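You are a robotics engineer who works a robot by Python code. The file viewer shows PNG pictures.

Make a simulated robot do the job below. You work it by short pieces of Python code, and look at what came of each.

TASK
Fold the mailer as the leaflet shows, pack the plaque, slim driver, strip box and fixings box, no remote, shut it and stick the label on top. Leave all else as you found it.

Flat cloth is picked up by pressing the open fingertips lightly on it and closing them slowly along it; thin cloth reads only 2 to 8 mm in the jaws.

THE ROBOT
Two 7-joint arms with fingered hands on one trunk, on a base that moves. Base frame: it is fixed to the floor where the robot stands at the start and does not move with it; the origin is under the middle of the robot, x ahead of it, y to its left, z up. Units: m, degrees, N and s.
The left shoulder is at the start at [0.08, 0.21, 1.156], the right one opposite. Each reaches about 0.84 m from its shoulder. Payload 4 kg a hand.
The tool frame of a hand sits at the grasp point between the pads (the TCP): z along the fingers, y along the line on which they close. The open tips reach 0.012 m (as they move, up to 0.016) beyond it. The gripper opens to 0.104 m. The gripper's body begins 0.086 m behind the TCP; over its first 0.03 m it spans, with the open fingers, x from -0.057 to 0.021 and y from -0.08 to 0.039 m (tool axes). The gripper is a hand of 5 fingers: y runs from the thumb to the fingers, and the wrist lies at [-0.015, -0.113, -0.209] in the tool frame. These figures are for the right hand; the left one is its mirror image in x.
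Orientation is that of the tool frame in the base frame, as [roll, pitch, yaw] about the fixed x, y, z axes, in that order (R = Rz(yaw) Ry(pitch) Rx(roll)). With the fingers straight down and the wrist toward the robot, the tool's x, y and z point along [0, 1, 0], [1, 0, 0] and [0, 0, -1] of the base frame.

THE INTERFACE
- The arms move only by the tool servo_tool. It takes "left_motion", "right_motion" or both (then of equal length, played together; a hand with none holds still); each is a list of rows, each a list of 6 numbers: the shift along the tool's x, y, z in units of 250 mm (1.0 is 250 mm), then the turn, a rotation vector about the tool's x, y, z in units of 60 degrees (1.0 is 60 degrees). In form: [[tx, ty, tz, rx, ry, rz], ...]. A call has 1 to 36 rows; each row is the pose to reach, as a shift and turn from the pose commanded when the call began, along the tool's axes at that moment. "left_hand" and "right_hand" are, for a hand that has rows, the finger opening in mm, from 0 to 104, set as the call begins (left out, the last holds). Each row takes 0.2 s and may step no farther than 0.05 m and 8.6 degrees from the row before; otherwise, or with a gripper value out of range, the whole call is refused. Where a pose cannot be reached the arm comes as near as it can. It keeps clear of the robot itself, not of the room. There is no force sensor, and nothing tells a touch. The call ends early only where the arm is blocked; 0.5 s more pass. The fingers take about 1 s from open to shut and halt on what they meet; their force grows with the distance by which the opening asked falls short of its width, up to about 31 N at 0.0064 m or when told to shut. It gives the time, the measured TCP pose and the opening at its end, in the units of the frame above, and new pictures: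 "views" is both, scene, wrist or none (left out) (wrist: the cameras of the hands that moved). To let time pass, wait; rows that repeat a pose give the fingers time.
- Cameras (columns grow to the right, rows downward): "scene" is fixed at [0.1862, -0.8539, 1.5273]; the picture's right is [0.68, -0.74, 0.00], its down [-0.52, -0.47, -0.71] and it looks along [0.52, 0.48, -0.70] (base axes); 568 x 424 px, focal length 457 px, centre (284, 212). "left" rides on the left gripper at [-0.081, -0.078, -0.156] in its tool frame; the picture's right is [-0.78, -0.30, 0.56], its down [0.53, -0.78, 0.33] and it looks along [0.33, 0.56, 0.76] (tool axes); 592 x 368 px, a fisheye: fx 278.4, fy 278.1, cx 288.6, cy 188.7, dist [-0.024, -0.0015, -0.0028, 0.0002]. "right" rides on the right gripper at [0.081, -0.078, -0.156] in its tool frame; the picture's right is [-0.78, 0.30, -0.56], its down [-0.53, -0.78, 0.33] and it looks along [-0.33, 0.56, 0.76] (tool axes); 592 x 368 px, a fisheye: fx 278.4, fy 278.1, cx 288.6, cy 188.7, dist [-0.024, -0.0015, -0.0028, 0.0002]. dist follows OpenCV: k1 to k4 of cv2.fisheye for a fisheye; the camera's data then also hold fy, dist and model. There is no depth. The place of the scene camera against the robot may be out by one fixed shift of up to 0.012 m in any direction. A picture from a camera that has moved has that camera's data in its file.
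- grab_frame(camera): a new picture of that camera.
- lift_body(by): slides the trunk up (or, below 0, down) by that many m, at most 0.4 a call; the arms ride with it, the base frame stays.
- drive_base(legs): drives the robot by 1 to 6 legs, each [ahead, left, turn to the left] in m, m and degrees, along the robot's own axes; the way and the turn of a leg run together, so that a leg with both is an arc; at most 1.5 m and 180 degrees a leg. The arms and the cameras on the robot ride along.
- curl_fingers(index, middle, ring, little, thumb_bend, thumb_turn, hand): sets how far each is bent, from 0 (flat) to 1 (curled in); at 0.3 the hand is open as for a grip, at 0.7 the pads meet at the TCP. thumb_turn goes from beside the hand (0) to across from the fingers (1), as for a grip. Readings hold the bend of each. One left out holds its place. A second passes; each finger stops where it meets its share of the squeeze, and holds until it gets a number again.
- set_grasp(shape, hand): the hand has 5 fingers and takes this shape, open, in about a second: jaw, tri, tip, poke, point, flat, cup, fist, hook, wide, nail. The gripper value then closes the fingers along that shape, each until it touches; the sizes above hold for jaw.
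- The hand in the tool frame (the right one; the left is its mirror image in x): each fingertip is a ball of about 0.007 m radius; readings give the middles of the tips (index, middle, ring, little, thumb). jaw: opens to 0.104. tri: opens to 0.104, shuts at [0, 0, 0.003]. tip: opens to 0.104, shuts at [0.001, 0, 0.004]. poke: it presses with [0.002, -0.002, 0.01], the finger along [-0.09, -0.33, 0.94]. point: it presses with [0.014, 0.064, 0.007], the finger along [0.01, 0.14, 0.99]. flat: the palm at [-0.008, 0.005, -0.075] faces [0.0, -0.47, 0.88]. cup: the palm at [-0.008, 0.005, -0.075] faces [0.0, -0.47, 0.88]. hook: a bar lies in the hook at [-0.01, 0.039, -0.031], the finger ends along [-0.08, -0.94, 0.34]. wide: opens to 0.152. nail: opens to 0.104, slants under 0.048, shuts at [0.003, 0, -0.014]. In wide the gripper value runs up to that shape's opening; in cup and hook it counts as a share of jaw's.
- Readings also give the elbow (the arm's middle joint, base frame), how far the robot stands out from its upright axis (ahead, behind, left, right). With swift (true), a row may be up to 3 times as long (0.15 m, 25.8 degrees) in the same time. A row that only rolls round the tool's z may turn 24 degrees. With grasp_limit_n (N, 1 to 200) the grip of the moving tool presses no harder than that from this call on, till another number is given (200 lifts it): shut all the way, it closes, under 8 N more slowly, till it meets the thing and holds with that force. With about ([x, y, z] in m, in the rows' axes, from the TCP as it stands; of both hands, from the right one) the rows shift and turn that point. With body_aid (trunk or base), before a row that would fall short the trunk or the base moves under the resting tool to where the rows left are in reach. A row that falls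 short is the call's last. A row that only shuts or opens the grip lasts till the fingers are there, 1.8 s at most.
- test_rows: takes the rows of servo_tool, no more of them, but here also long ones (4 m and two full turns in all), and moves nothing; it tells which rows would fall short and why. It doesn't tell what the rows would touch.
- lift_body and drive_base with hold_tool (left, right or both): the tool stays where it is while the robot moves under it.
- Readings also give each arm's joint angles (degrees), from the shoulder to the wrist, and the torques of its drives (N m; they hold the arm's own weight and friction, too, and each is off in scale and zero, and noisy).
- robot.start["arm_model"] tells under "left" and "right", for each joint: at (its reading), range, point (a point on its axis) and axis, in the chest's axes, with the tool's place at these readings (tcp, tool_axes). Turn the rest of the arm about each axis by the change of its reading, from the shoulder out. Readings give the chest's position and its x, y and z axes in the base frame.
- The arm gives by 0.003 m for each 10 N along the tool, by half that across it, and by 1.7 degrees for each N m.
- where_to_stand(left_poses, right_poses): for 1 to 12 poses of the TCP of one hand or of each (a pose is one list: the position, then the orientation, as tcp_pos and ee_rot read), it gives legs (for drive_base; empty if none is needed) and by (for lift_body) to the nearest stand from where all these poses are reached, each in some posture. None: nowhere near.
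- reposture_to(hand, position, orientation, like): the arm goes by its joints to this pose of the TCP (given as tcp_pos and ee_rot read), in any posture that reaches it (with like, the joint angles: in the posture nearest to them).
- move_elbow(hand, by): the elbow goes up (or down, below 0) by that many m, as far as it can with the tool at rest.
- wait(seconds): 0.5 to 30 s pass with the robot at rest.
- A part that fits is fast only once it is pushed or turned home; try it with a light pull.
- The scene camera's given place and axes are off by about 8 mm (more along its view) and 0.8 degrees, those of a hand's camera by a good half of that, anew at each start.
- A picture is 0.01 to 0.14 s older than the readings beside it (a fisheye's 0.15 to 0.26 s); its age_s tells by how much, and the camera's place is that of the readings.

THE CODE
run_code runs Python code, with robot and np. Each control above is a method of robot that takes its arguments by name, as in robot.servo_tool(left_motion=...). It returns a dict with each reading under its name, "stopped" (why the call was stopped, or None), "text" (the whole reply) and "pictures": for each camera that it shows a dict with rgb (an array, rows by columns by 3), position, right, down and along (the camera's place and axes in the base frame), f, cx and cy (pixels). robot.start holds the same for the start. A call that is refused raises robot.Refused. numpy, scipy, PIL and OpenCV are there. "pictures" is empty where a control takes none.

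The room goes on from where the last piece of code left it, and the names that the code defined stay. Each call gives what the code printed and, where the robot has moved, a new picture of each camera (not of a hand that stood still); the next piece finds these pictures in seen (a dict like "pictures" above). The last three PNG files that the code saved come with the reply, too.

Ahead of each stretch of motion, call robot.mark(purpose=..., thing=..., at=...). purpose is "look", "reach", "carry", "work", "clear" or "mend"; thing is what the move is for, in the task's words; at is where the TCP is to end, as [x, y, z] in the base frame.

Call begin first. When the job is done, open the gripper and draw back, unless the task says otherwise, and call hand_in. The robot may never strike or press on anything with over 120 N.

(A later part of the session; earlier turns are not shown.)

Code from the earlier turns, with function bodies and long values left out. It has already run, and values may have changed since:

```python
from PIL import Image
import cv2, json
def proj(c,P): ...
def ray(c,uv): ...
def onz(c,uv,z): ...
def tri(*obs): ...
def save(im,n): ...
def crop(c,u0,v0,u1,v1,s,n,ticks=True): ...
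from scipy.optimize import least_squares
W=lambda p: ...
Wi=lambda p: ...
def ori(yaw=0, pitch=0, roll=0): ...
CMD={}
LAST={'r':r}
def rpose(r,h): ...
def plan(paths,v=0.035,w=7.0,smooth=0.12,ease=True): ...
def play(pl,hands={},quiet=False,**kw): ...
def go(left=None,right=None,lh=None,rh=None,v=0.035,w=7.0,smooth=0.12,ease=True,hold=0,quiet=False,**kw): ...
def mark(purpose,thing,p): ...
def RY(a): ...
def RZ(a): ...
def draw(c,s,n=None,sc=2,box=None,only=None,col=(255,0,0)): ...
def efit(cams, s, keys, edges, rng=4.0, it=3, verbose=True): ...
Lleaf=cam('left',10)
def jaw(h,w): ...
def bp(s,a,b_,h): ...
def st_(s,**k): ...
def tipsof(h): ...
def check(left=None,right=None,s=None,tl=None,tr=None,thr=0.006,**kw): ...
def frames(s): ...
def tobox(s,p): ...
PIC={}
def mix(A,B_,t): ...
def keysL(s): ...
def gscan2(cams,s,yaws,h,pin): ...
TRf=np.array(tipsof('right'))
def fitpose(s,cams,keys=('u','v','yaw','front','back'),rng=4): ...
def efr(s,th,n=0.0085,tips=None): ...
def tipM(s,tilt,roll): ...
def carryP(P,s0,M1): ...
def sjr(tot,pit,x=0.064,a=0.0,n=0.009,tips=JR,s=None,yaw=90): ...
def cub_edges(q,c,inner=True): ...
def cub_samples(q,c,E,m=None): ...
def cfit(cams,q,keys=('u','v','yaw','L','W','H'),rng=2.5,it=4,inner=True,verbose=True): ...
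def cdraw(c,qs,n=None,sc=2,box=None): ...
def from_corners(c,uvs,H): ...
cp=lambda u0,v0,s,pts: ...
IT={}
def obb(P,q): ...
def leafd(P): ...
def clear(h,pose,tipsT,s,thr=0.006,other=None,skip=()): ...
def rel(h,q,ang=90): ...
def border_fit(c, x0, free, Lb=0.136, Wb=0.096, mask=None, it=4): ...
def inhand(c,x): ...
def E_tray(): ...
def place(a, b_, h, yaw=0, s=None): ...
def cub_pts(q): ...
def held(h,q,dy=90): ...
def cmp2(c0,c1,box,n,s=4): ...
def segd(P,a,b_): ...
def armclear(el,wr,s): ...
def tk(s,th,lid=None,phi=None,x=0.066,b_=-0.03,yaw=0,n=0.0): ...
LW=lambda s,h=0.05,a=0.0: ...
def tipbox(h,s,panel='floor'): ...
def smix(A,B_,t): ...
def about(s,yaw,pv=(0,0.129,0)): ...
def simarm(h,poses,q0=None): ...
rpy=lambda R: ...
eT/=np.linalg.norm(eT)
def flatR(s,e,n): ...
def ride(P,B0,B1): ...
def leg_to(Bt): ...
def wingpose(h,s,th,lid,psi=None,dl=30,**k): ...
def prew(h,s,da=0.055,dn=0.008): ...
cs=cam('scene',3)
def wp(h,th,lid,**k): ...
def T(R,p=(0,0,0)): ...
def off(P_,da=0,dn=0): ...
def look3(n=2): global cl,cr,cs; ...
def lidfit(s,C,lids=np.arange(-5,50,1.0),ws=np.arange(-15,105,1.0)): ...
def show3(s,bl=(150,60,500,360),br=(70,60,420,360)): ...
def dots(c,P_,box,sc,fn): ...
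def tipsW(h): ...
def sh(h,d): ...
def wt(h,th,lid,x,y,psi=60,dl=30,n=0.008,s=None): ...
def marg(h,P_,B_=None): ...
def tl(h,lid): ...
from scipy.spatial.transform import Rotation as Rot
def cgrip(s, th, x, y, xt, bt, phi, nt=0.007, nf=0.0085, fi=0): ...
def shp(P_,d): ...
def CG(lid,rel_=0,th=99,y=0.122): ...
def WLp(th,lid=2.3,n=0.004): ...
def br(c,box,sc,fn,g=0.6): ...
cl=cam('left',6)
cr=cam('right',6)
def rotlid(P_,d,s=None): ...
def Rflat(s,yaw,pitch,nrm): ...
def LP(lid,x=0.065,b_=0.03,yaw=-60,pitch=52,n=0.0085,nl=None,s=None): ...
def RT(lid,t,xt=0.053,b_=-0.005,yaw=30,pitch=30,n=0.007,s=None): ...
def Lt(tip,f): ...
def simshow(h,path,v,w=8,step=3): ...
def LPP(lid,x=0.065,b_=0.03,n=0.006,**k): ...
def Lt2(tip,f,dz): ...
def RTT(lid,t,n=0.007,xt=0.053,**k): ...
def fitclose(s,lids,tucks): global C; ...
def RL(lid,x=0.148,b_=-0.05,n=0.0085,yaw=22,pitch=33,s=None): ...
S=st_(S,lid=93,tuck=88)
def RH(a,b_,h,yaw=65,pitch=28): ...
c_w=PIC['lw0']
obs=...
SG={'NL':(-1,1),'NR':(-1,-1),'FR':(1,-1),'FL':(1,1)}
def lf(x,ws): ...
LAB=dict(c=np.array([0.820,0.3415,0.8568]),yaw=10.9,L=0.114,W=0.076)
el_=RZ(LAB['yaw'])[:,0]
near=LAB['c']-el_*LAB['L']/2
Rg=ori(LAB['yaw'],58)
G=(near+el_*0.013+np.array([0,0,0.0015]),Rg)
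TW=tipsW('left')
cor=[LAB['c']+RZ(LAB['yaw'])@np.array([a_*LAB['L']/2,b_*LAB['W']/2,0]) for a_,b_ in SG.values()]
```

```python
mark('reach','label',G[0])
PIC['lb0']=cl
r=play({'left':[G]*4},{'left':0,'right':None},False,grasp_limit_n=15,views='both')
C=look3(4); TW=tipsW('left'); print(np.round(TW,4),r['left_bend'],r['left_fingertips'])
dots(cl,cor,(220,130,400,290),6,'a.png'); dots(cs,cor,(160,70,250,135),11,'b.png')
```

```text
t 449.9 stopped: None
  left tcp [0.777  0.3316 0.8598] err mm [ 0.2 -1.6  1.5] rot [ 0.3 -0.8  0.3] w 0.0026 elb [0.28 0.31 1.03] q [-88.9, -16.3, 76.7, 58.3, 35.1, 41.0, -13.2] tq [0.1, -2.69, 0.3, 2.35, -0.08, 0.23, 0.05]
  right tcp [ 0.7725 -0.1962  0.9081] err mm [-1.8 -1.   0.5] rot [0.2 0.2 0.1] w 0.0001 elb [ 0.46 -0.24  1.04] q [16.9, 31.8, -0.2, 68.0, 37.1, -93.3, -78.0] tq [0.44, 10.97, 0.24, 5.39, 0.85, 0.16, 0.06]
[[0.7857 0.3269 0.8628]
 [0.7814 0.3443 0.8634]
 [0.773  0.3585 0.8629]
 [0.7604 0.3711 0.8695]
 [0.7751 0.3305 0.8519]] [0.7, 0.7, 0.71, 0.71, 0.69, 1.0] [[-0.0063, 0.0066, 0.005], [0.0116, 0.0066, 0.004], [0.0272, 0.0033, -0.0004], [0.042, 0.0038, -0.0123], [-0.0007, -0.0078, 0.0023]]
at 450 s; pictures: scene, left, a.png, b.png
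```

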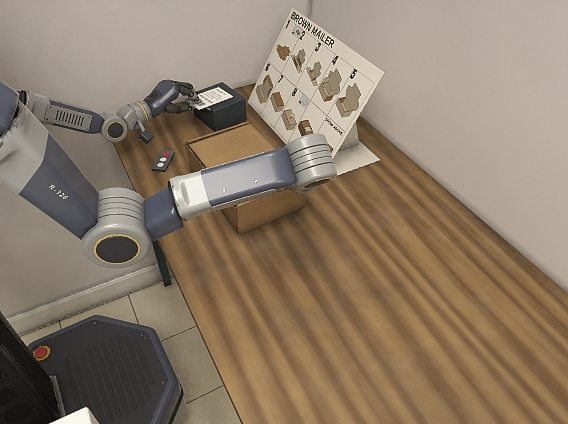

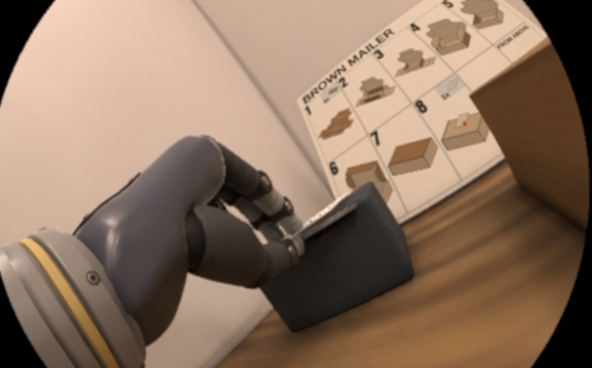

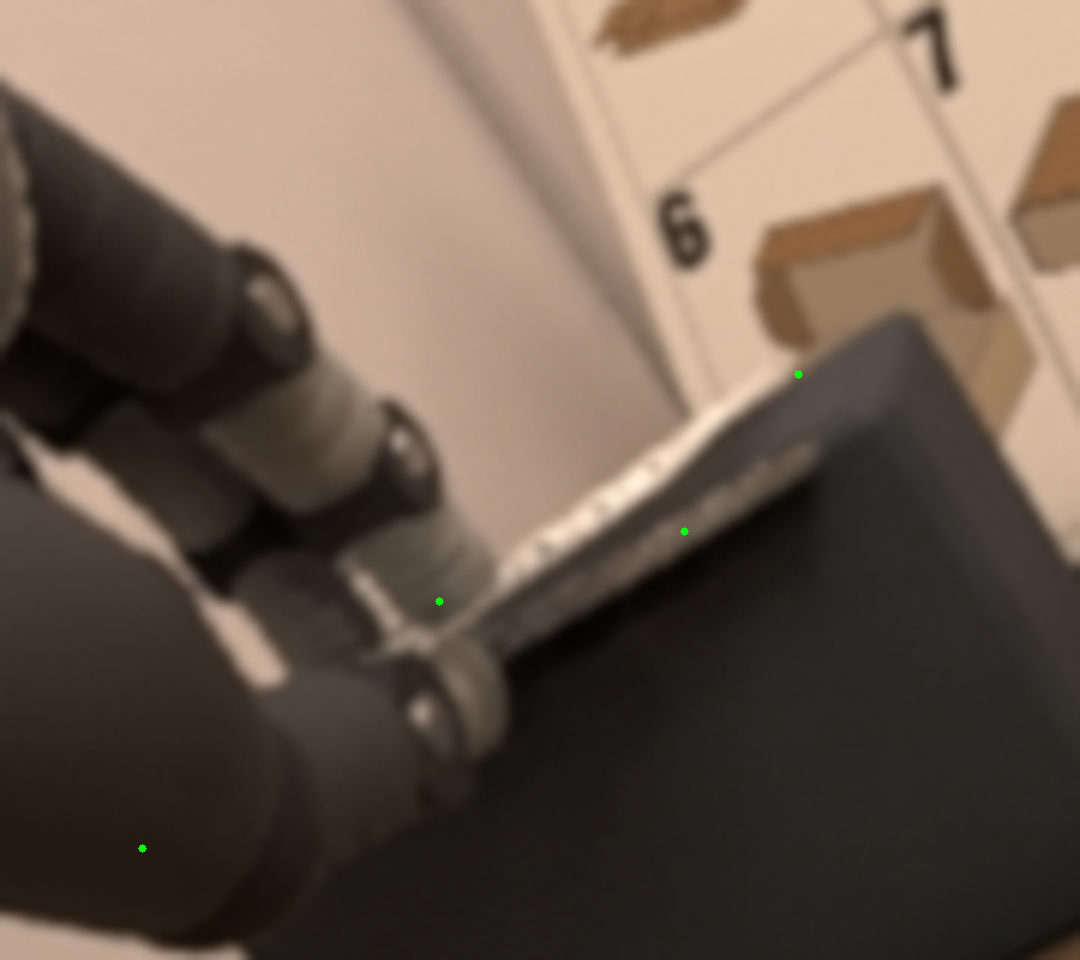

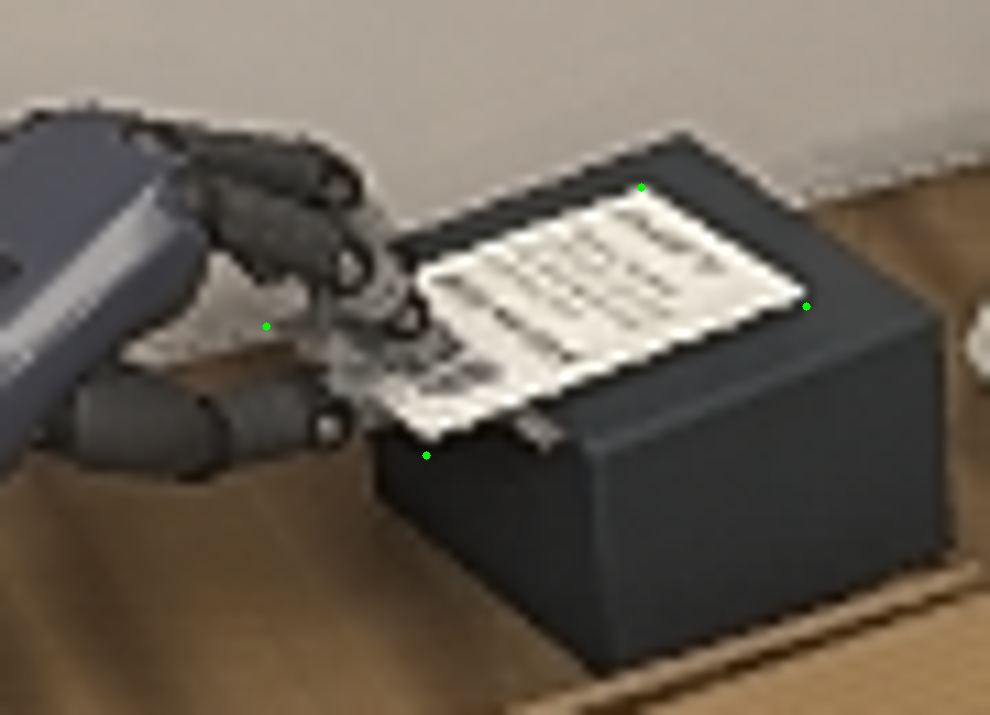

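```python
def arc(a_): a_=np.radians(a_); return (G[0]+el_*0.099*(1-np.cos(a_))*0.7+np.array([0,0,0.099*np.sin(a_)]),Rg)
Lp=[arc(8),arc(18),arc(30),(arc(30)[0]+np.array([0,-0.004,0.035]),Rg)]
mark('carry','label',Lp[-1][0])
r=go(left=Lp,v=[0.006,0.01,0.012,0.014],w=3,views='both')
C=look3(4); TW=tipsW('left'); print(np.round(TW,4),r['left_bend'],r['left_fingertips'])
crop(cl,220,130,420,320,5,'a.png'); crop(cs,150,40,250,135,10,'b.png')
```

```text
t 452.2 stopped: None
  left tcp [0.7866 0.3303 0.9433] err mm [ 0.7 -0.7  0.5] rot [-0.1  0.1  0.1] w 0.001 elb [0.26 0.3  1.02] q [-71.5, -16.0, 67.1, 79.5, 39.6, 23.2, -23.2] tq [1.05, -1.82, 0.64, 4.76, -0.22, 0.94, -0.04]
  right tcp [ 0.7728 -0.1975  0.9089] err mm [-1.6 -2.3  1.3] rot [0.2 0.2 0.1] w 0.0001 elb [ 0.46 -0.24  1.05] q [16.9, 32.0, -0.2, 67.9, 37.1, -93.3, -78.0] tq [0.28, 11.09, 0.28, 5.44, 0.87, 0.18, 0.0]
[[0.794  0.3251 0.9463]
 [0.7888 0.3421 0.9449]
 [0.7819 0.3566 0.9453]
 [0.7704 0.3699 0.953 ]
 [0.785  0.3293 0.939 ]] [0.7, 0.71, 0.72, 0.71, 0.69, 1.0] [[-0.0065, 0.0058, 0.0037], [0.0112, 0.0037, 0.0028], [0.0267, 0.0019, -0.0008], [0.042, 0.0038, -0.0123], [-0.0007, -0.0046, 0.0008]]
at 452 s; pictures: scene, left, a.png, b.png
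```

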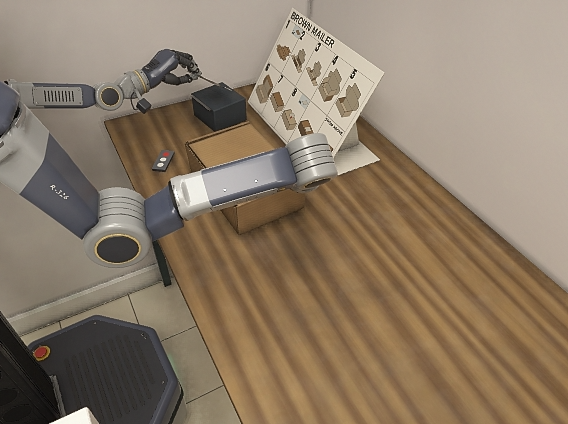

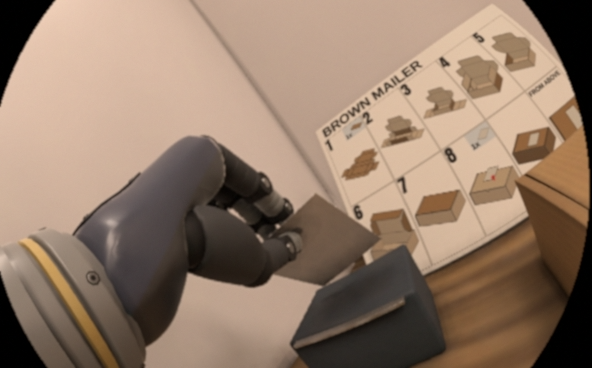

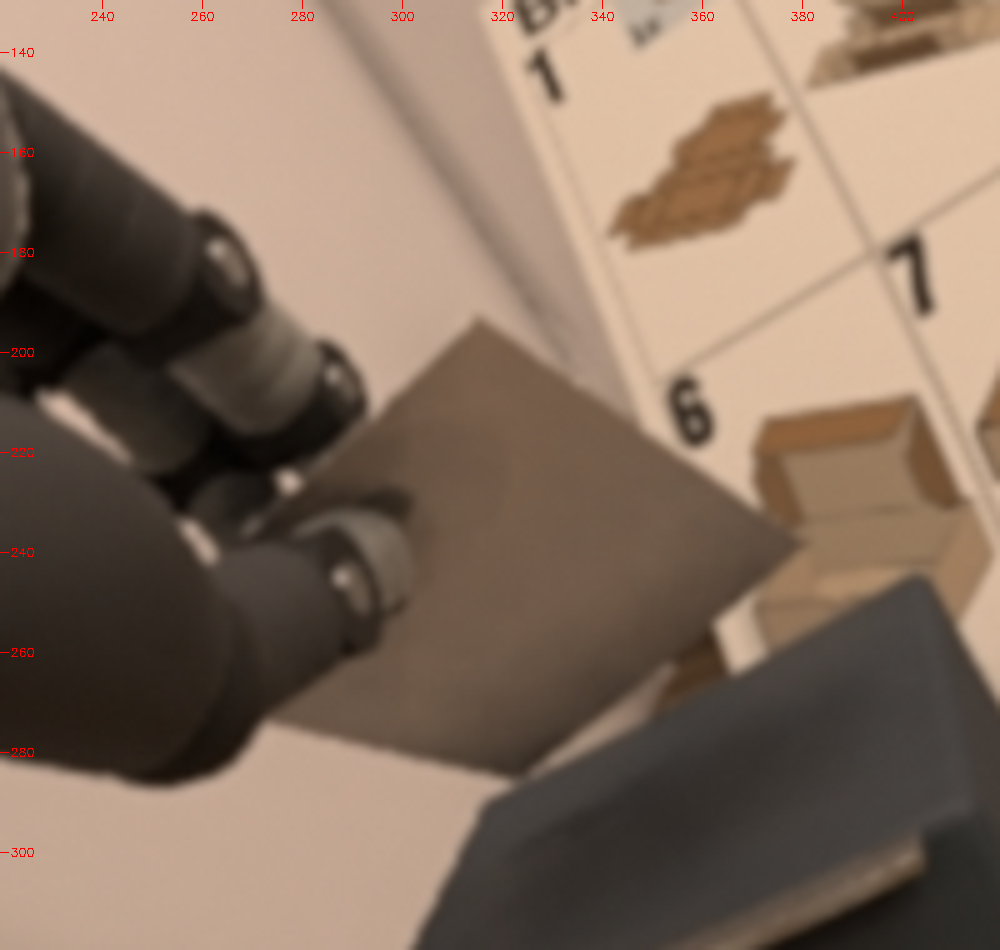

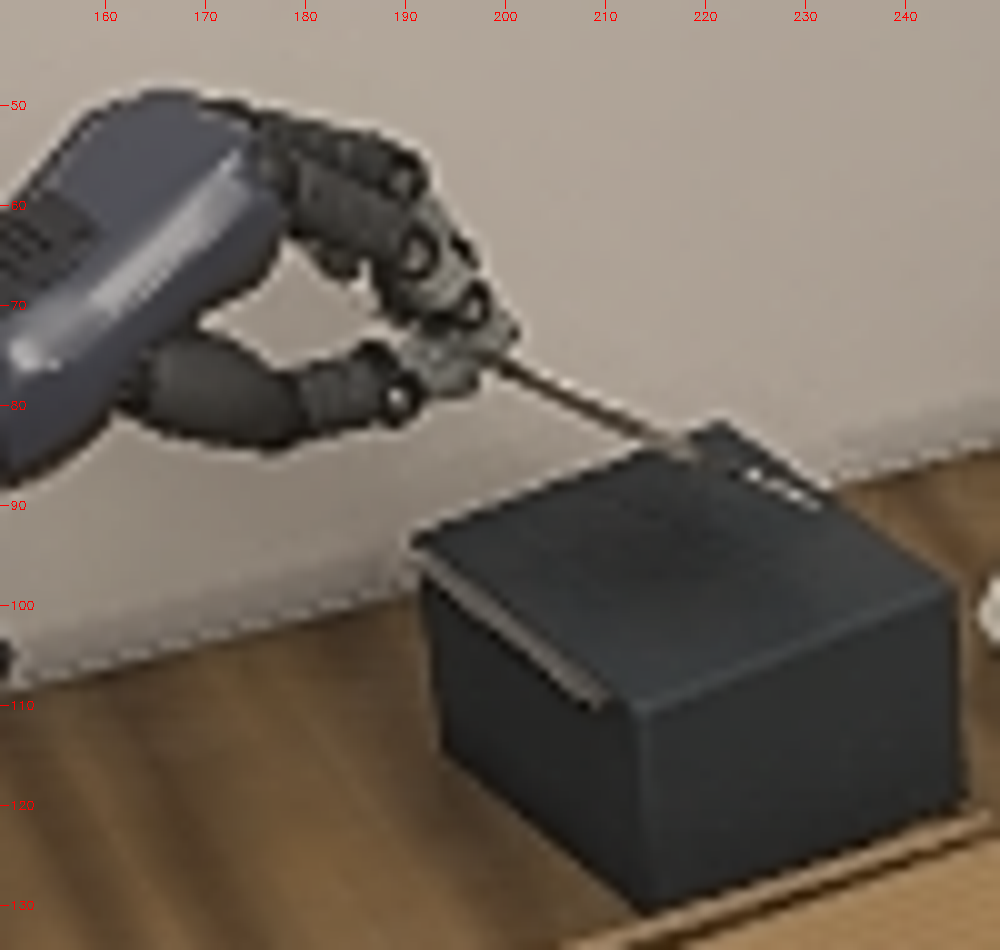

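```python
LL,LW=0.114,0.076
CL={k:np.array([v[0]*LL/2,v[1]*LW/2,0]) for k,v in SG.items()}
def labfit(pts,edges,x0):
    def f(x):
        R=Rot.from_rotvec(x[3:]).as_matrix(); o=[]
        for c_,k,uv in pts: o+=list(proj(c_,W((x[:3]+R@CL[k])[None]))[0]-uv)
        for c_,k1,k2,uv in edges:
            q=proj(c_,W(x[:3]+np.linspace(CL[k1],CL[k2],300)@R.T)); i=np.argmin(np.linalg.norm(q-uv,axis=1)); i=min(max(i,1),298); t=q[i+1]-q[i-1]; t/=np.linalg.norm(t); o.append((q[i]-uv)@np.array([-t[1],t[0]]))
        return np.array(o)
    so=least_squares(f,x0,x_scale=[1e-3]*3+[1e-2]*3); print('res',np.round(so.fun,1)); return so.x[:3],Rot.from_rotvec(so.x[3:]).as_matrix()
pT,RT_=rpose(LAST['r'],'left')
x0=np.r_[pT+RT_[:,2]*0.042,Rot.from_matrix(RZ(11)@RY(33)).as_rotvec()]
pl_,Rl_=labfit([(cl,'NR',(315.5,192.5)),(cl,'FR',(380.7,238)),(cl,'FL',(323.5,285.4)),(cs,'FR',(232,90))],[(cl,'NL','FL',(273,273.5)),(cl,'NL','NR',(268.5,235)),(cs,'NR','FR',(205,78.8))],x0)
print(np.round(pl_,4),np.round(Rot.from_matrix(Rl_).as_euler('ZYX',degrees=True),1))
LO=RT_.T@(pl_-pT); LR=RT_.T@Rl_; print('in tool',np.round(LO,4),np.round(LR,3))
for k in CL: print(k,np.round(pl_+Rl_@CL[k],4))
print('tips in label frame',np.round((tipsW('left')-pl_)@Rl_,4))
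dots(cl,[pl_+Rl_@CL[k] for k in CL],(220,130,420,320),5,'a.png'); dots(cs,[pl_+Rl_@CL[k] for k in CL],(150,40,250,135),10,'b.png')
```

```text
res [-0.1 -0.1  0.9  0.1 -0.5 -0.2 -1.4 -0.7 -0.   0.6 -1.5]
[0.8215 0.3381 0.9173] [  7.4  38.6 -12.2]
in tool [ 0.0011 -0.003   0.0441] [[-0.048  0.984  0.171]
 [-0.115 -0.175  0.978]
 [ 0.992  0.028  0.121]]
NL [0.7676 0.3686 0.9466]
NR [0.7871 0.2962 0.9592]
FR [0.8754 0.3076 0.888 ]
FL [0.856  0.38   0.8755]
tips in label frame [[-0.0407 -0.0101  0.0024]
 [-0.0422  0.0077  0.0033]
 [-0.0463  0.0231  0.0037]
 [-0.0587  0.0375  0.0068]
 [-0.0427 -0.0027 -0.0071]]
at 452 s; pictures: a.png, b.png
```

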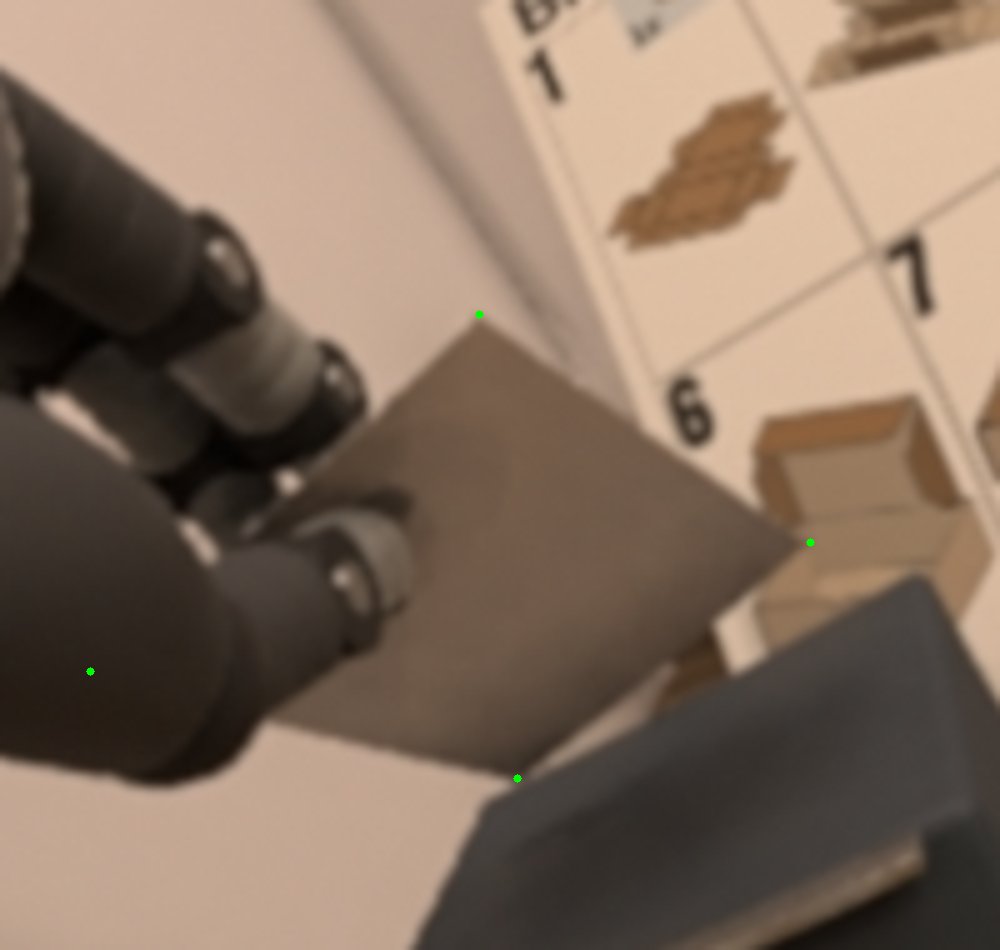

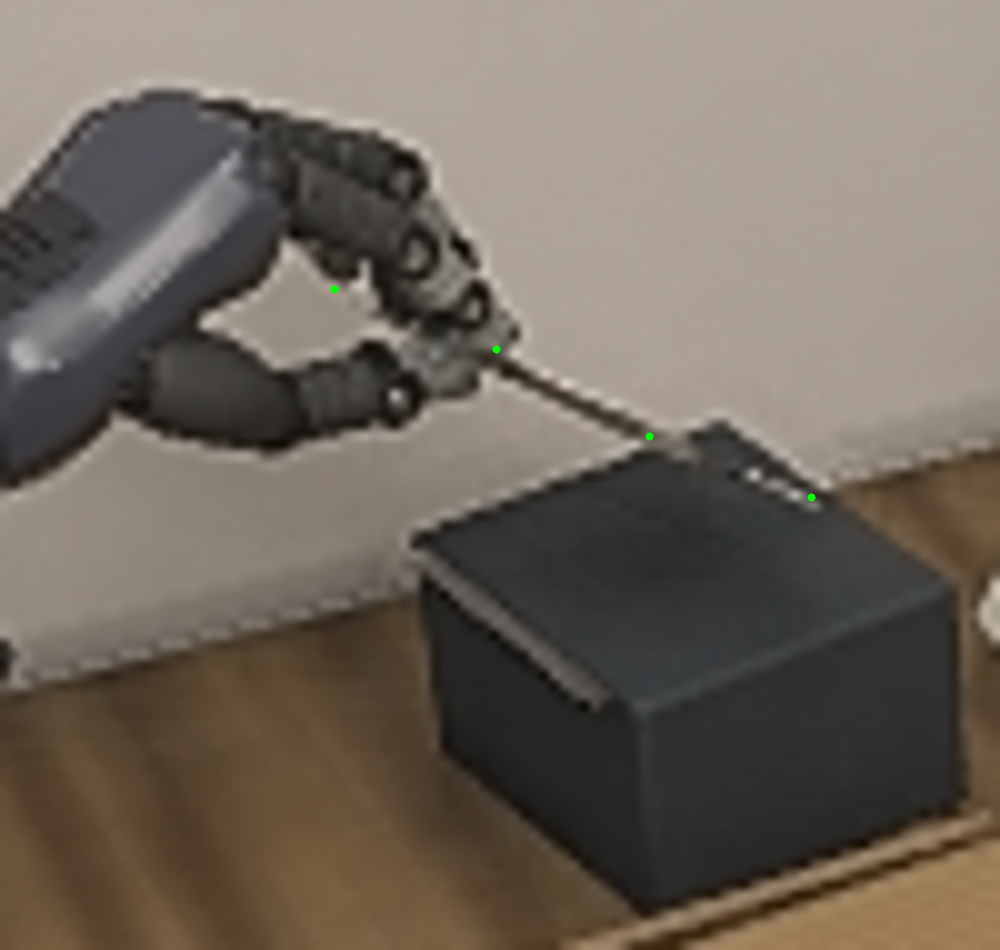

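```python
print(type(Lleaf),list(PIC.keys()))
cL=Lleaf if isinstance(Lleaf,dict) else None
save(np.array(Image.fromarray(cL['rgb']).resize((1184,736),Image.BICUBIC)),'a.png')
crop(cl,340,100,592,290,5,'b.png')
```

```text
<class 'dict'> ['l1', 's1', 'l2', 'l3', 's3', 'r1', 's4', 'r4', 'l5', 's5', 'l6', 's6', 'sw0', 'lw0', 'rw0', 'lp', 'sp', 'rp', 'lb0']
at 452 s; pictures: a.png, b.png
```

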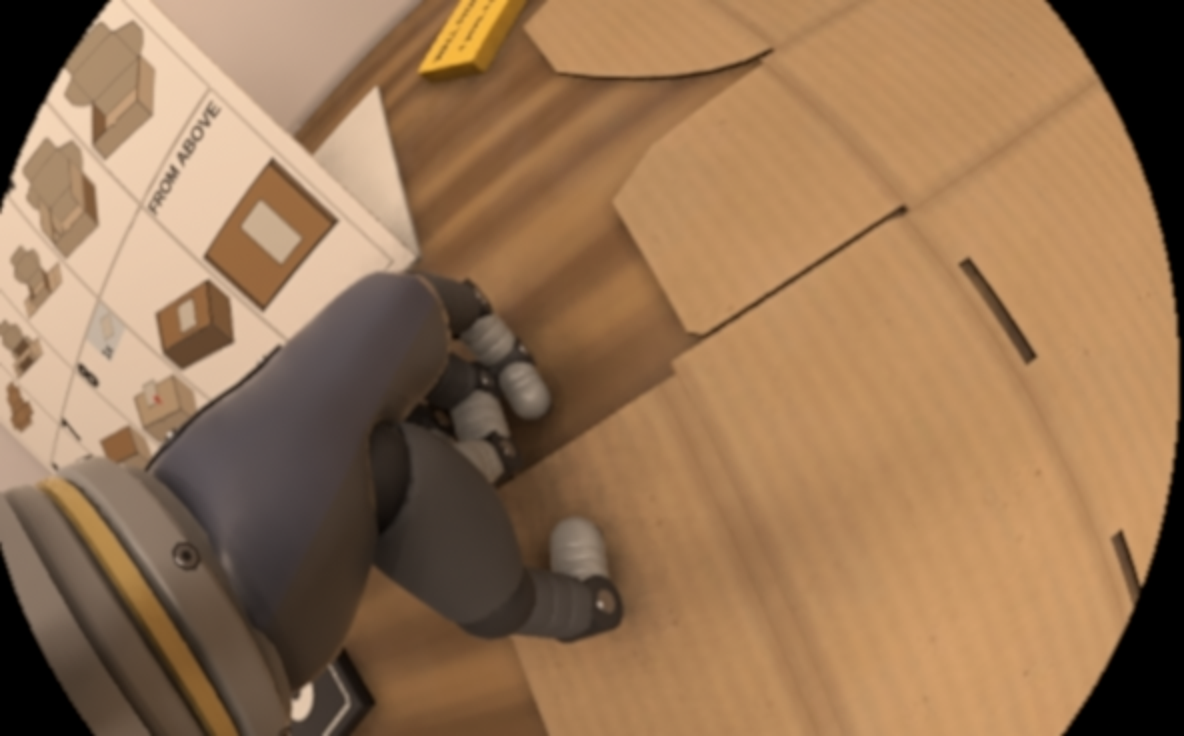

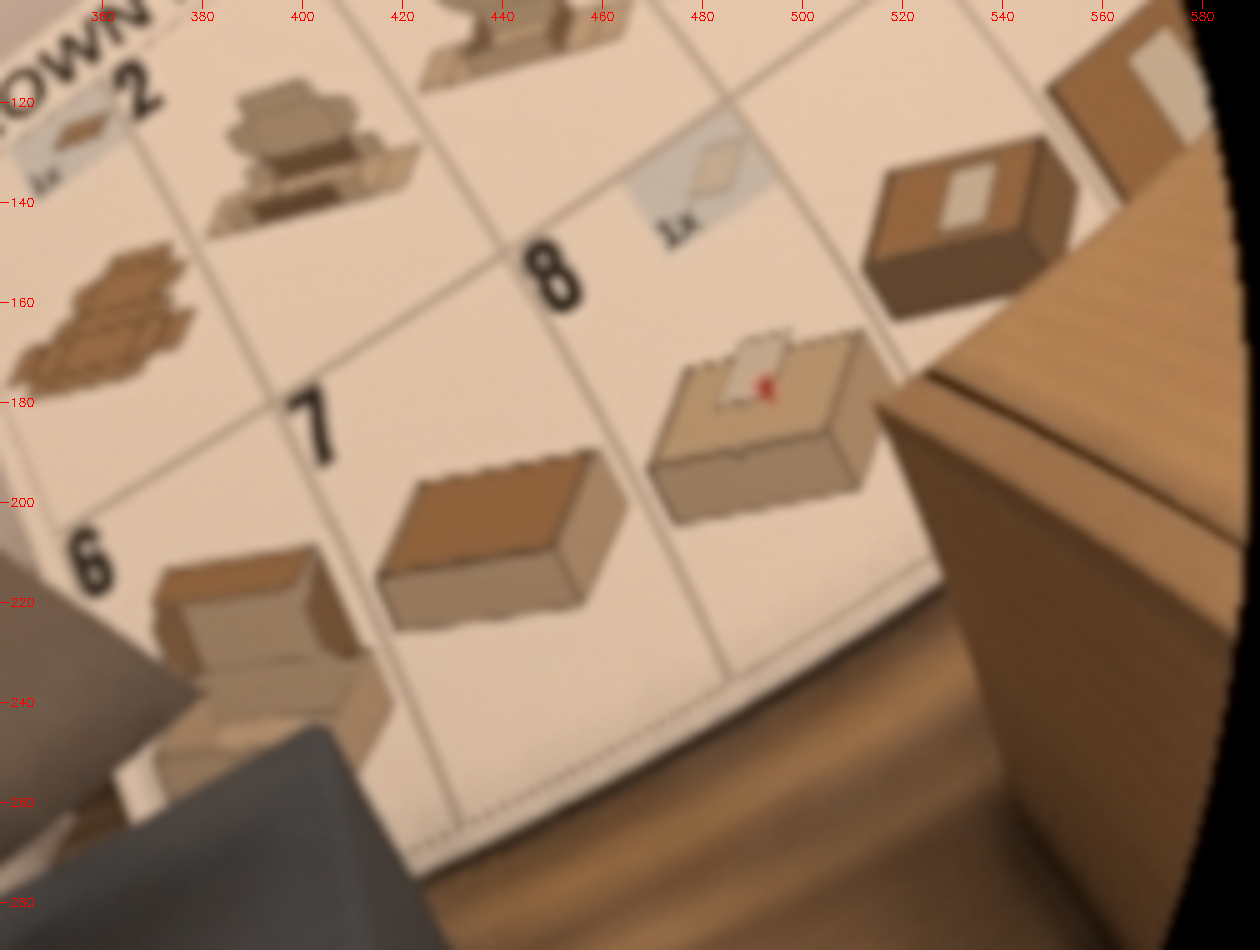

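```python
def hom(c_,box,lab):
    d=lambda uv:(lambda r_:[r_@c_['right']/(r_@c_['along']),r_@c_['down']/(r_@c_['along'])])(ray(c_,uv))
    H,_=cv2.findHomography(np.array([d(x) for x in box]),np.array([[-.134,.091],[.134,.091],[.134,-.091],[-.134,-.091]]))
    q=cv2.perspectiveTransform(np.array([[d(x) for x in lab]]),H)[0]; print(np.round(q,3),'centre (right,back)',np.round(q.mean(0),4))
h2=lambda L_:[((x-.5)/2,(y-.5)/2) for x,y in L_]
hom(Lleaf,h2([(205,257),(272,158),(340,221),(265,311)]),h2([(241,227),(260,199),(301,235),(281,263)]))
Etop=[('lid',(0.1695,-0.115),(0.1695,0.115)),('lid',(0.0,-0.10),(0.0,0.115)),('front',(0.088,-0.13),(0.088,-0.02)),('front',(0.088,0.02),(0.088,0.13)),('sr',(0,-0.085),(0,0.06)),('sr',(0.0895,-0.08),(0.0895,0.06)),('sl',(0.0895,-0.08),(0.0895,0.08))]
for cc in ([PIC['rp']],[PIC['sp']],[PIC['rp'],PIC['sp']]): S3=efit(cc,S,['u','v','yaw'],Etop,rng=3,it=3)
def labpose(al,gap=0.0,slip=0.0,da=0,db=0,dyaw=0,s=None):
    s=s or S; Fb_=frames(s)['floor'][:3,:3]; Rl=Fb_@RZ(dyaw)@RY(al); far=bp(s,0.001+LL/2+da,-0.021+db,0.0892+gap); c_=far-Rl@np.array([LL/2,0,0])
    R0=Rl@LR.T; p0=c_-R0@LO; pin=c_+Rl@np.array([-0.042,0,0]); Q=Rot.from_rotvec(Rl[:,1]*np.radians(slip)).as_matrix()
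    return (pin+Q@(p0-pin),Q@R0)
Jl=np.array(tipsof('left')); IT['label']=dict(IT['label'],z=0.84)
for al,sl in ((38,0),(30,0),(24,0),(20,0),(20,10),(14,10),(14,18),(11,22),(11,28)):
    P_=labpose(al,0,sl); print(al,sl,np.round(P_[0],3),'wrist',np.round(P_[0]+P_[1]@np.array([0.015,-0.113,-0.209]),3),'cam',np.round(P_[0]+P_[1]@np.array([-0.081,-0.078,-0.156]),3),marg('left',P_),clear('left',P_,Jl,frames(S),0.025))
```

```text
[[-0.018  0.059]
 [ 0.056  0.061]
 [ 0.059 -0.051]
 [-0.017 -0.055]] centre (right,back) [0.0198 0.0036]
{'u': 0.7817, 'v': 0.0309, 'yaw': 2.9708} n 158 med 0.45
{'u': 0.7789, 'v': 0.0319, 'yaw': 4.0584} n 181 med 0.54
{'u': 0.7796, 'v': 0.0303, 'yaw': 4.4623} n 323 med 0.72
38 0 [0.76  0.006 0.931] wrist [0.523 0.022 0.946] cam [ 0.585 -0.074  0.933] 51 {}
30 0 [0.753 0.006 0.919] wrist [0.516 0.022 0.902] cam [ 0.579 -0.074  0.896] 39 {'thumb-front': 24, 'thumb-lid': 24, 'thumb-tuck': 25}
24 0 [0.748 0.006 0.91 ] wrist [0.514 0.022 0.868] cam [ 0.578 -0.074  0.868] 33 {'thumb-front': 9, 'tt-front': 15, 'thumb-lid': 9, 'tt-lid': 16, 'thumb-tuck': 10, 'tt-tuck': 17}
20 0 [0.746 0.006 0.903] wrist [0.515 0.022 0.845] cam [ 0.579 -0.074  0.849] 31 {'thumb-front': -1, 'tt-front': 6, 'thumb-lid': 0, 'tt-lid': 7, 'thumb-tuck': 1, 'tt-tuck': 7, 'wrist-table': 21}
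20 10 [0.745 0.006 0.904] wrist [0.508 0.021 0.886] cam [ 0.572 -0.075  0.88 ] 38 {'thumb-front': 7, 'tt-front': 14, 'thumb-lid': 10, 'tt-lid': 16, 'thumb-tuck': 10, 'tt-tuck': 16}
14 10 [0.742 0.005 0.894] wrist [0.509 0.021 0.851] cam [ 0.573 -0.075  0.852] 34 {'thumb-front': -8, 'tt-front': -2, 't0-lid': 19, 't1-lid': 20, 't2-lid': 23, 'thumb-lid': -2, 'tt-lid': 2, 'thumb-tuck': -3, 'tt-tuck': 2}
14 18 [0.742 0.005 0.894] wrist [0.505 0.021 0.884] cam [ 0.568 -0.075  0.877] 40 {'thumb-front': -1, 'tt-front': 6, 't0-lid': 19, 't1-lid': 20, 't2-lid': 23, 'thumb-lid': 4, 'tt-lid': 8, 'thumb-tuck': 4, 'tt-tuck': 9}
11 22 [0.741 0.005 0.889] wrist [0.504 0.021 0.884] cam [ 0.567 -0.075  0.875] 41 {'thumb-front': -5, 'tt-front': 2, 't0-lid': 14, 't1-lid': 15, 't2-lid': 18, 'thumb-lid': 2, 'tt-lid': 3, 'thumb-tuck': 2, 'tt-tuck': 4}
11 28 [0.741 0.005 0.889] wrist [0.504 0.021 0.909] cam [ 0.566 -0.075  0.894] 48 {'thumb-front': 1, 'tt-front': 7, 't0-lid': 13, 't1-lid': 15, 't2-lid': 18, 'thumb-lid': 7, 'tt-lid': 6, 'thumb-tuck': 7, 'tt-tuck': 9}
at 452 s; pictures: none, as the robot has not moved
```

```python
S=st_(S,u=0.7812,v=0.031,yaw=3.3)
Pa=labpose(31,0.012,da=0.003); c0=CMD['left']
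Lp=[(np.array([0.778,0.275,0.972]),mix(c0,Pa,0.2)[1]),(np.array([0.76,0.07,0.965]),mix(c0,Pa,0.92)[1]),Pa]
pl=plan({'left':Lp},[0.025,0.04,0.02],6,0.12,True)['left']
print('lowest corner',[round(min((P_[0]+P_[1]@(LO+LR@CL[k]))[2] for k in CL),3) for P_ in pl])
check(Lp,None,S,v=[0.025,0.04,0.02],w=6,thr=0.02); simshow('left',Lp,0.04)
mark('carry','label',Pa[0])
r=go(left=Lp,v=[0.025,0.04,0.02],w=6,views='both')
C=look3(4); pT,RT_=rpose(LAST['r'],'left'); cor=[pT+RT_@(LO+LR@CL[k]) for k in CL]
tgt=[bp(S,0.004+CL[k][0],-0.02+CL[k][1],0.0892) for k in CL]
def dots2(c,P1,P2,box,sc,fn,s=None):
    im=draw(c,s or S,None,sc,box,only=('lid','front')); u0,v0,u1,v1=box
    for P_,col in ((P1,(0,255,0)),(P2,(0,128,255))):
        for uv in (proj(c,W(np.array(P_)))-[u0,v0]+.5)*sc: cv2.circle(im,(int(uv[0]),int(uv[1])),3,col,-1)
    save(im,fn)
dots2(cl,cor,tgt,(200,130,480,368),4,'a.png'); dots2(cr,cor,tgt,(130,0,380,200),4,'b.png'); dots2(cs,cor,tgt,(150,90,320,240),6,'c.png')
```

```text
lowest corner [np.float64(0.881), np.float64(0.894), np.float64(0.904), np.float64(0.908), np.float64(0.91), np.float64(0.911), np.float64(0.912), np.float64(0.913), np.float64(0.91), np.float64(0.903), np.float64(0.895), np.float64(0.887), np.float64(0.883)]
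left 13 {}
13 rows: every row is in reach
left fingertips at the last pose, as now bent (base frame): [[0.72, -0.251, 0.937], [0.724, -0.235, 0.938], [0.725, -0.218, 0.941], [0.72, -0.202, 0.95], [0.715, -0.243, 0.929]]
    [0.25, 0.29, 1.02] [0.55, 0.29, 0.96] [-68, -15, 62, 81, 40, 23, -26]
    [0.25, 0.27, 1.02] [0.53, 0.2, 0.97] [-55, -12, 36, 86, 51, 30, -47]
    [0.27, 0.25, 1.01] [0.52, 0.1, 0.96] [-59, -6, 24, 80, 54, 41, -59]
    [0.3, 0.21, 1.01] [0.52, 0.02, 0.92] [-63, 5, 20, 64, 51, 52, -59]
    [0.3, 0.21, 1.01] [0.52, 0.02, 0.92] [-63, 5, 20, 64, 51, 52, -59]
t 455.8 stopped: None
  left tcp [0.7571 0.006  0.9345] err mm [1.4 0.3 1.5] rot [ 0.1 -0.  -0.1] w 0.0004 elb [0.3  0.21 1.01] q [-59.4, 4.5, 15.9, 64.4, 51.6, 51.8, -59.8] tq [0.86, 5.24, -0.54, 4.21, -1.03, 0.65, 0.0]
  right tcp [ 0.7728 -0.198   0.9088] err mm [-1.5 -2.8  1.2] rot [0.2 0.2 0.1] w 0.0001 elb [ 0.46 -0.24  1.05] q [16.9, 32.0, -0.2, 67.9, 37.1, -93.3, -78.0] tq [0.52, 10.87, 0.16, 5.46, 0.89, 0.21, 0.05]
at 456 s; pictures: scene, left, a.png, b.png, c.png
```

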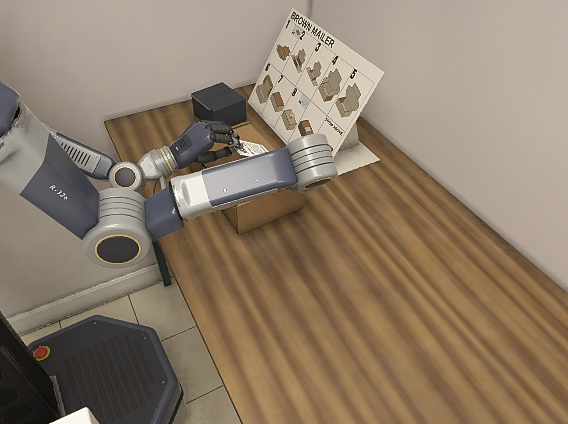

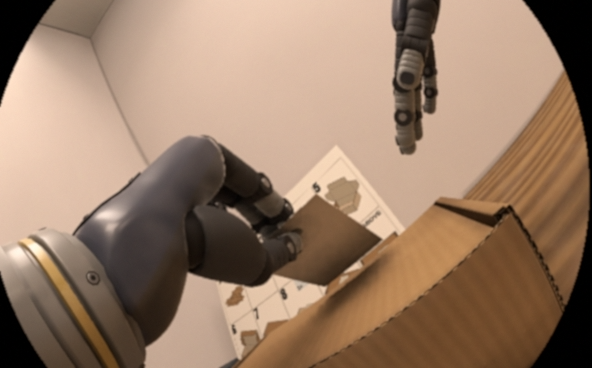

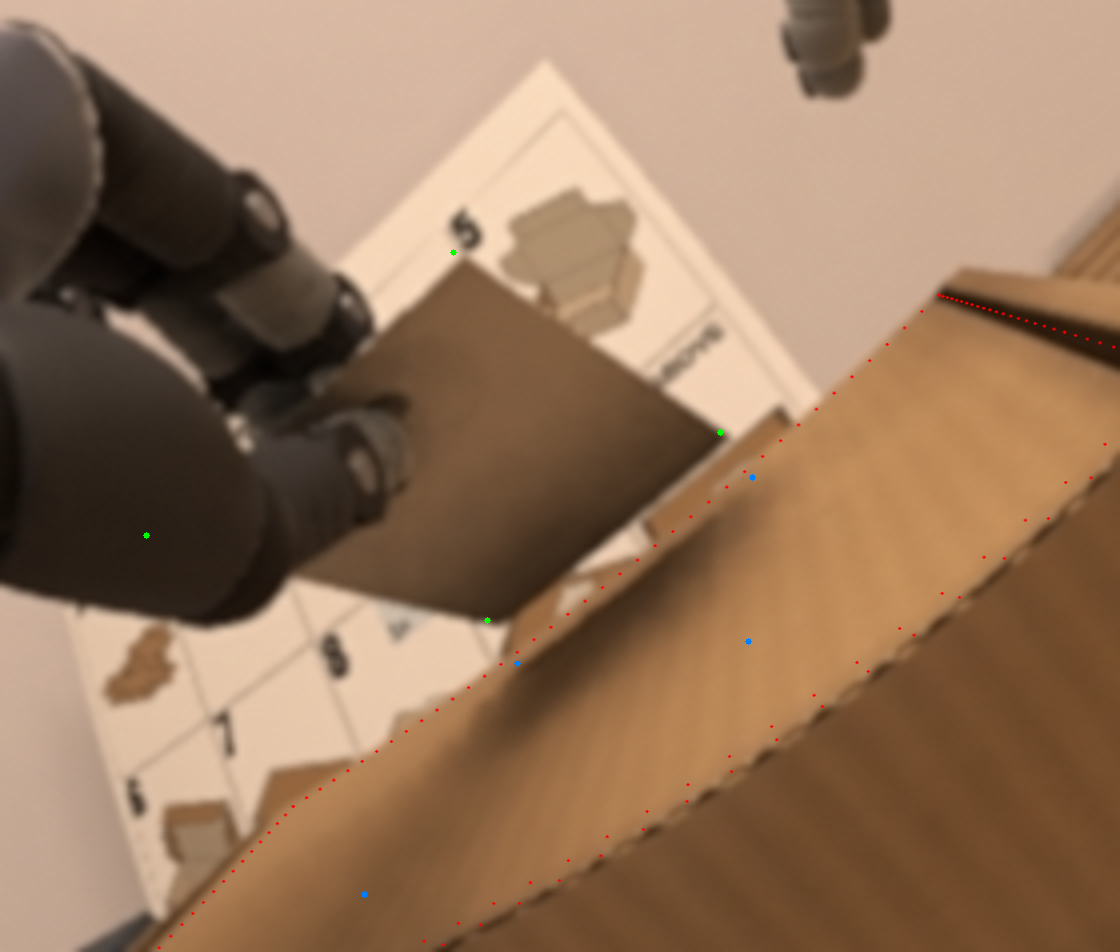

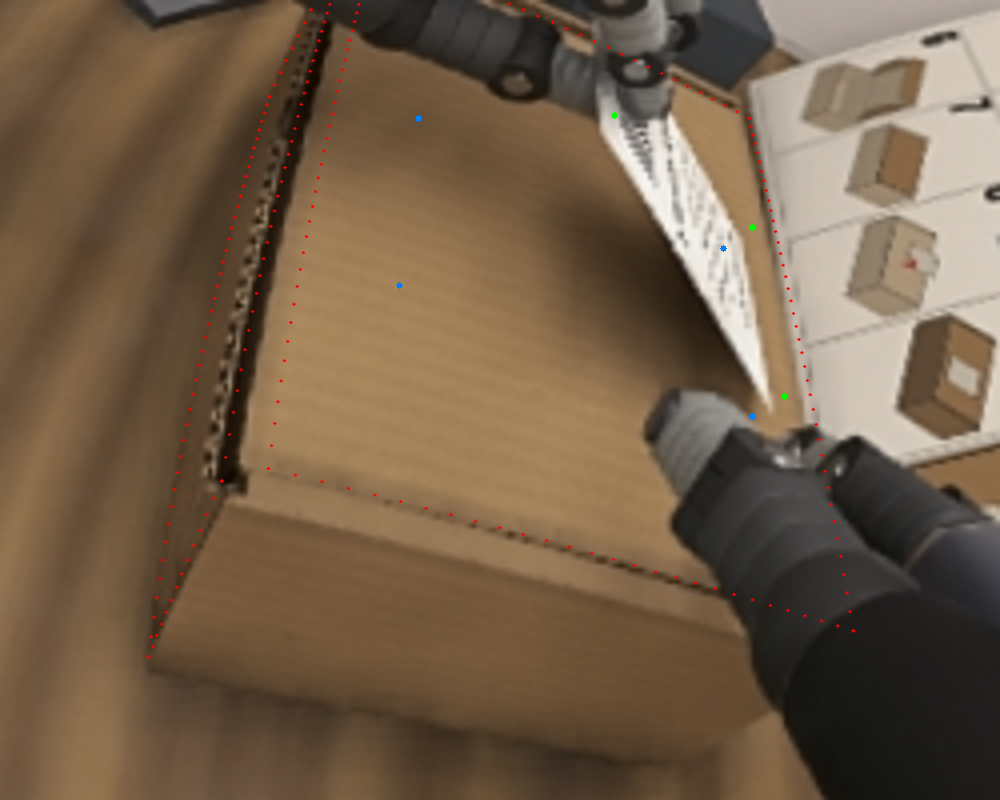

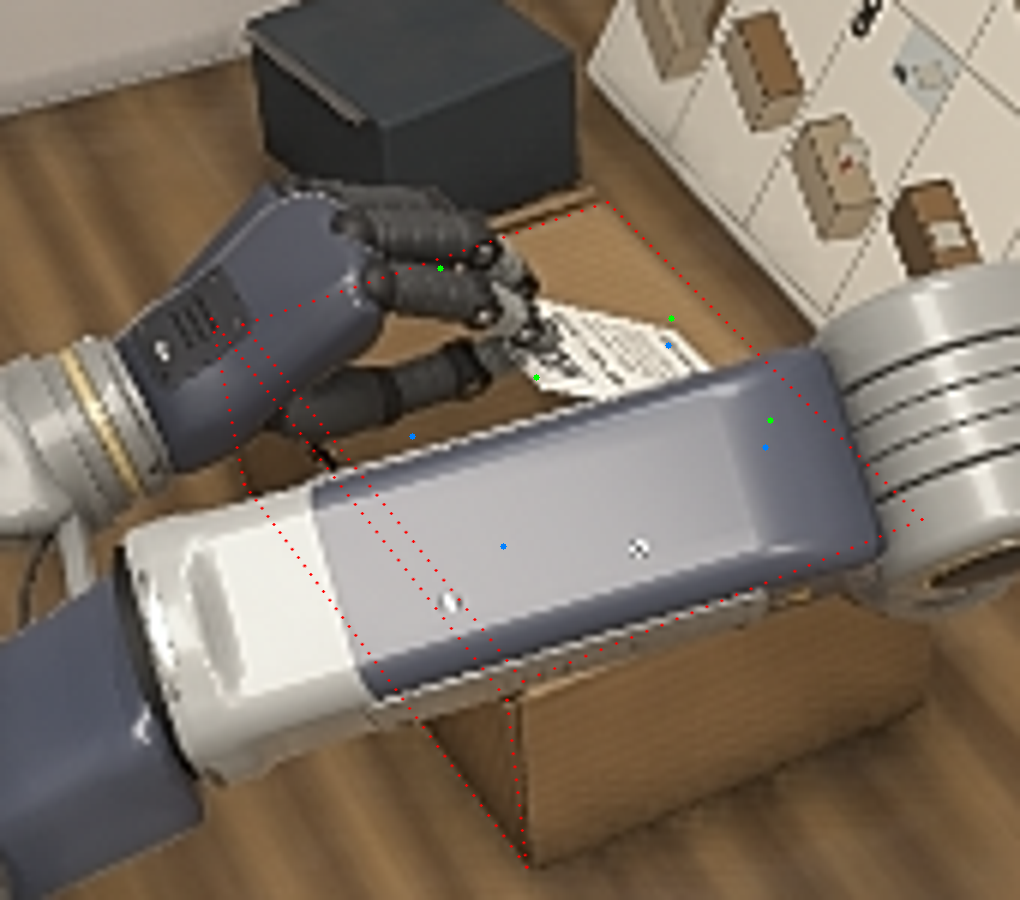

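```python
x0=np.r_[pT+RT_@LO,Rot.from_matrix(RT_@LR).as_rotvec()]
pts=[(cr,'NR',(279.6,32.1)),(cr,'FR',(322.6,102.9)),(cr,'FL',(313.9,58.9)),(cl,'NR',(315.6,193.6)),(cl,'FR',(381.9,238.6)),(cl,'FL',(324.4,285.9)),(cs,'FL',(260.6,144.2))]
pl_,Rl_=labfit(pts,[(cl,'NL','FL',(273.5,273.8))],x0)
Fb=frames(S)['floor'][:3,:3]
print(np.round(Rot.from_matrix(Fb.T@Rl_).as_euler('ZYX',degrees=True),1))
for k in CL: print(k,np.round(tobox(S,pl_+Rl_@CL[k]),4))
# keep the label relative to the commanded pose, so that the arm's offset is taken up too
LO=CMD['left'][1].T@(pl_-CMD['left'][0]); LR=CMD['left'][1].T@Rl_
def RH2(a,b_,h,yaw=65,pitch=28,roll=0):
    R=Rflat(S,yaw,pitch,[0,0,-1]); R=Rot.from_rotvec((R@eT)*np.radians(roll)).as_matrix()@R; return (bp(S,a,b_,h)-R@TRf[1],R)
Pl=labpose(18,-0.0005,11,da=0.003,db=0.001)
print('left end',np.round(tobox(S,Pl[0]),4),clear('left',Pl,Jl,frames(S),0.015))
Rlab=Fb@RY(18); far=bp(S,0.004+LL/2,-0.02,0.0892)
for roll in (0,14,20):
    P_=RH2(0.048,-0.02,0.0892+0.0042+0.0075,roll=roll); tw=P_[0]+TRf@P_[1].T
    print(roll,np.round([tobox(S,t_) for t_ in tw],3).tolist(),'above label',np.round((tw-far)@Rlab[:,2],4),clear('right',P_,TRf,frames(S),0.015,other=('left',Pl,Jl)),marg('right',P_))
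```

```text
res [ 0.3 -1.6  0.2 -2.   1.3 -0.6  1.2 -0.3  1.6  0.2  0.3  0.4  0.6  0.2  0.7]
[-0.3 31.4 -0. ]
NL [-0.0369  0.0152  0.1589]
NR [-0.0373 -0.0608  0.159 ]
FR [ 0.06   -0.0613  0.0996]
FL [0.0604 0.0147 0.0996]
left end [-0.0358 -0.021   0.1191] {'thumb-front': 4, 'tt-front': 10, 'thumb-lid': 5, 'tt-lid': 12, 'thumb-tuck': 6, 'tt-tuck': 12}
0 [[0.022, -0.019, 0.107], [0.048, -0.02, 0.101], [0.064, -0.035, 0.106], [0.074, -0.067, 0.117], [-0.021, -0.043, 0.128]] above label [0.0049 0.0071 0.0167 0.0306 0.0116] {'t0-lid': 11, 't1-lid': 4, 't2-lid': 9, 'tt-other': -8} 61
14 [[0.024, -0.017, 0.112], [0.048, -0.02, 0.101], [0.062, -0.037, 0.101], [0.071, -0.071, 0.108], [-0.017, -0.038, 0.139]] above label [0.0103 0.0071 0.012  0.0207 0.0237] {'t1-lid': 4, 't2-lid': 5, 't3-lid': 11, 'tt-other': -4} 56
20 [[0.026, -0.016, 0.114], [0.048, -0.02, 0.101], [0.062, -0.038, 0.099], [0.069, -0.072, 0.104], [-0.014, -0.036, 0.144]] above label [0.0127 0.0071 0.0099 0.0164 0.0289] {'t1-lid': 4, 't2-lid': 3, 't3-lid': 7, 'tt-other': 0} 53
at 456 s; pictures: none, as the robot has not moved
```

```python
for yaw,pitch,b_ in ((65,28,-0.042),(72,30,-0.04),(78,34,-0.035),(72,36,-0.04)):
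    P_=RH2(0.048,b_,0.0892+0.0042+0.0075,yaw,pitch,14); tw=P_[0]+TRf@P_[1].T
    print(yaw,pitch,b_,'above label',np.round((tw-far)@Rlab[:,2],4),np.round(tobox(S,tw[4]),3),clear('right',P_,TRf,frames(S),0.025,other=('left',Pl,Jl)))
    simshow('right',[P_],0.03,step=20)
```

```text
65 28 -0.042 above label [0.0103 0.0071 0.012  0.0207 0.0237] [-0.017 -0.06   0.139] {'t2-back': 24, 't3-back': 20, 't0-lid': 16, 'f1-lid': 23, 't1-lid': 4, 'f2-lid': 22, 't2-lid': 5, 't3-lid': 11, 'tt-other': 10}
    [0.46, -0.23, 1.05] [0.75, -0.3, 1.11] [15, 32, 0, 66, 37, -92, -76]
    [0.47, -0.21, 1.05] [0.77, -0.22, 1.07] [5, 32, -1, 58, 38, -84, -62]
72 30 -0.04 above label [0.0105 0.0071 0.0129 0.0238 0.026 ] [-0.014 -0.064  0.141] {'t2-back': 22, 't3-back': 17, 't0-lid': 16, 'f1-lid': 24, 't1-lid': 4, 'f2-lid': 23, 't2-lid': 5, 't3-lid': 12, 'tt-other': 16}
    [0.46, -0.23, 1.05] [0.75, -0.3, 1.11] [15, 33, -1, 66, 37, -92, -77]
    [0.49, -0.21, 1.07] [0.8, -0.22, 1.08] [6, 39, -2, 50, 38, -87, -67]
78 34 -0.035 above label [0.011  0.0071 0.014  0.0277 0.0298] [-0.01  -0.063  0.144] {'t2-back': 21, 't3-back': 17, 't0-lid': 16, 't1-lid': 4, 't2-lid': 6, 't3-lid': 15, 'tt-other': 17}
    [0.47, -0.23, 1.05] [0.76, -0.29, 1.11] [15, 33, -1, 65, 37, -93, -77]
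    [0.52, -0.21, 1.08] [0.82, -0.2, 1.09] [5, 44, -5, 43, 35, -89, -70]
72 36 -0.04 above label [0.0112 0.0071 0.0139 0.0274 0.0305] [-0.013 -0.06   0.145] {'t2-back': 23, 't3-back': 20, 't0-lid': 16, 't1-lid': 4, 't2-lid': 6, 't3-lid': 16, 'tt-other': 14}
    [0.47, -0.23, 1.05] [0.75, -0.29, 1.12] [15, 33, -1, 66, 36, -92, -76]
    [0.5, -0.21, 1.07] [0.8, -0.2, 1.1] [4, 40, -4, 52, 33, -89, -62]
at 456 s; pictures: none, as the robot has not moved
```

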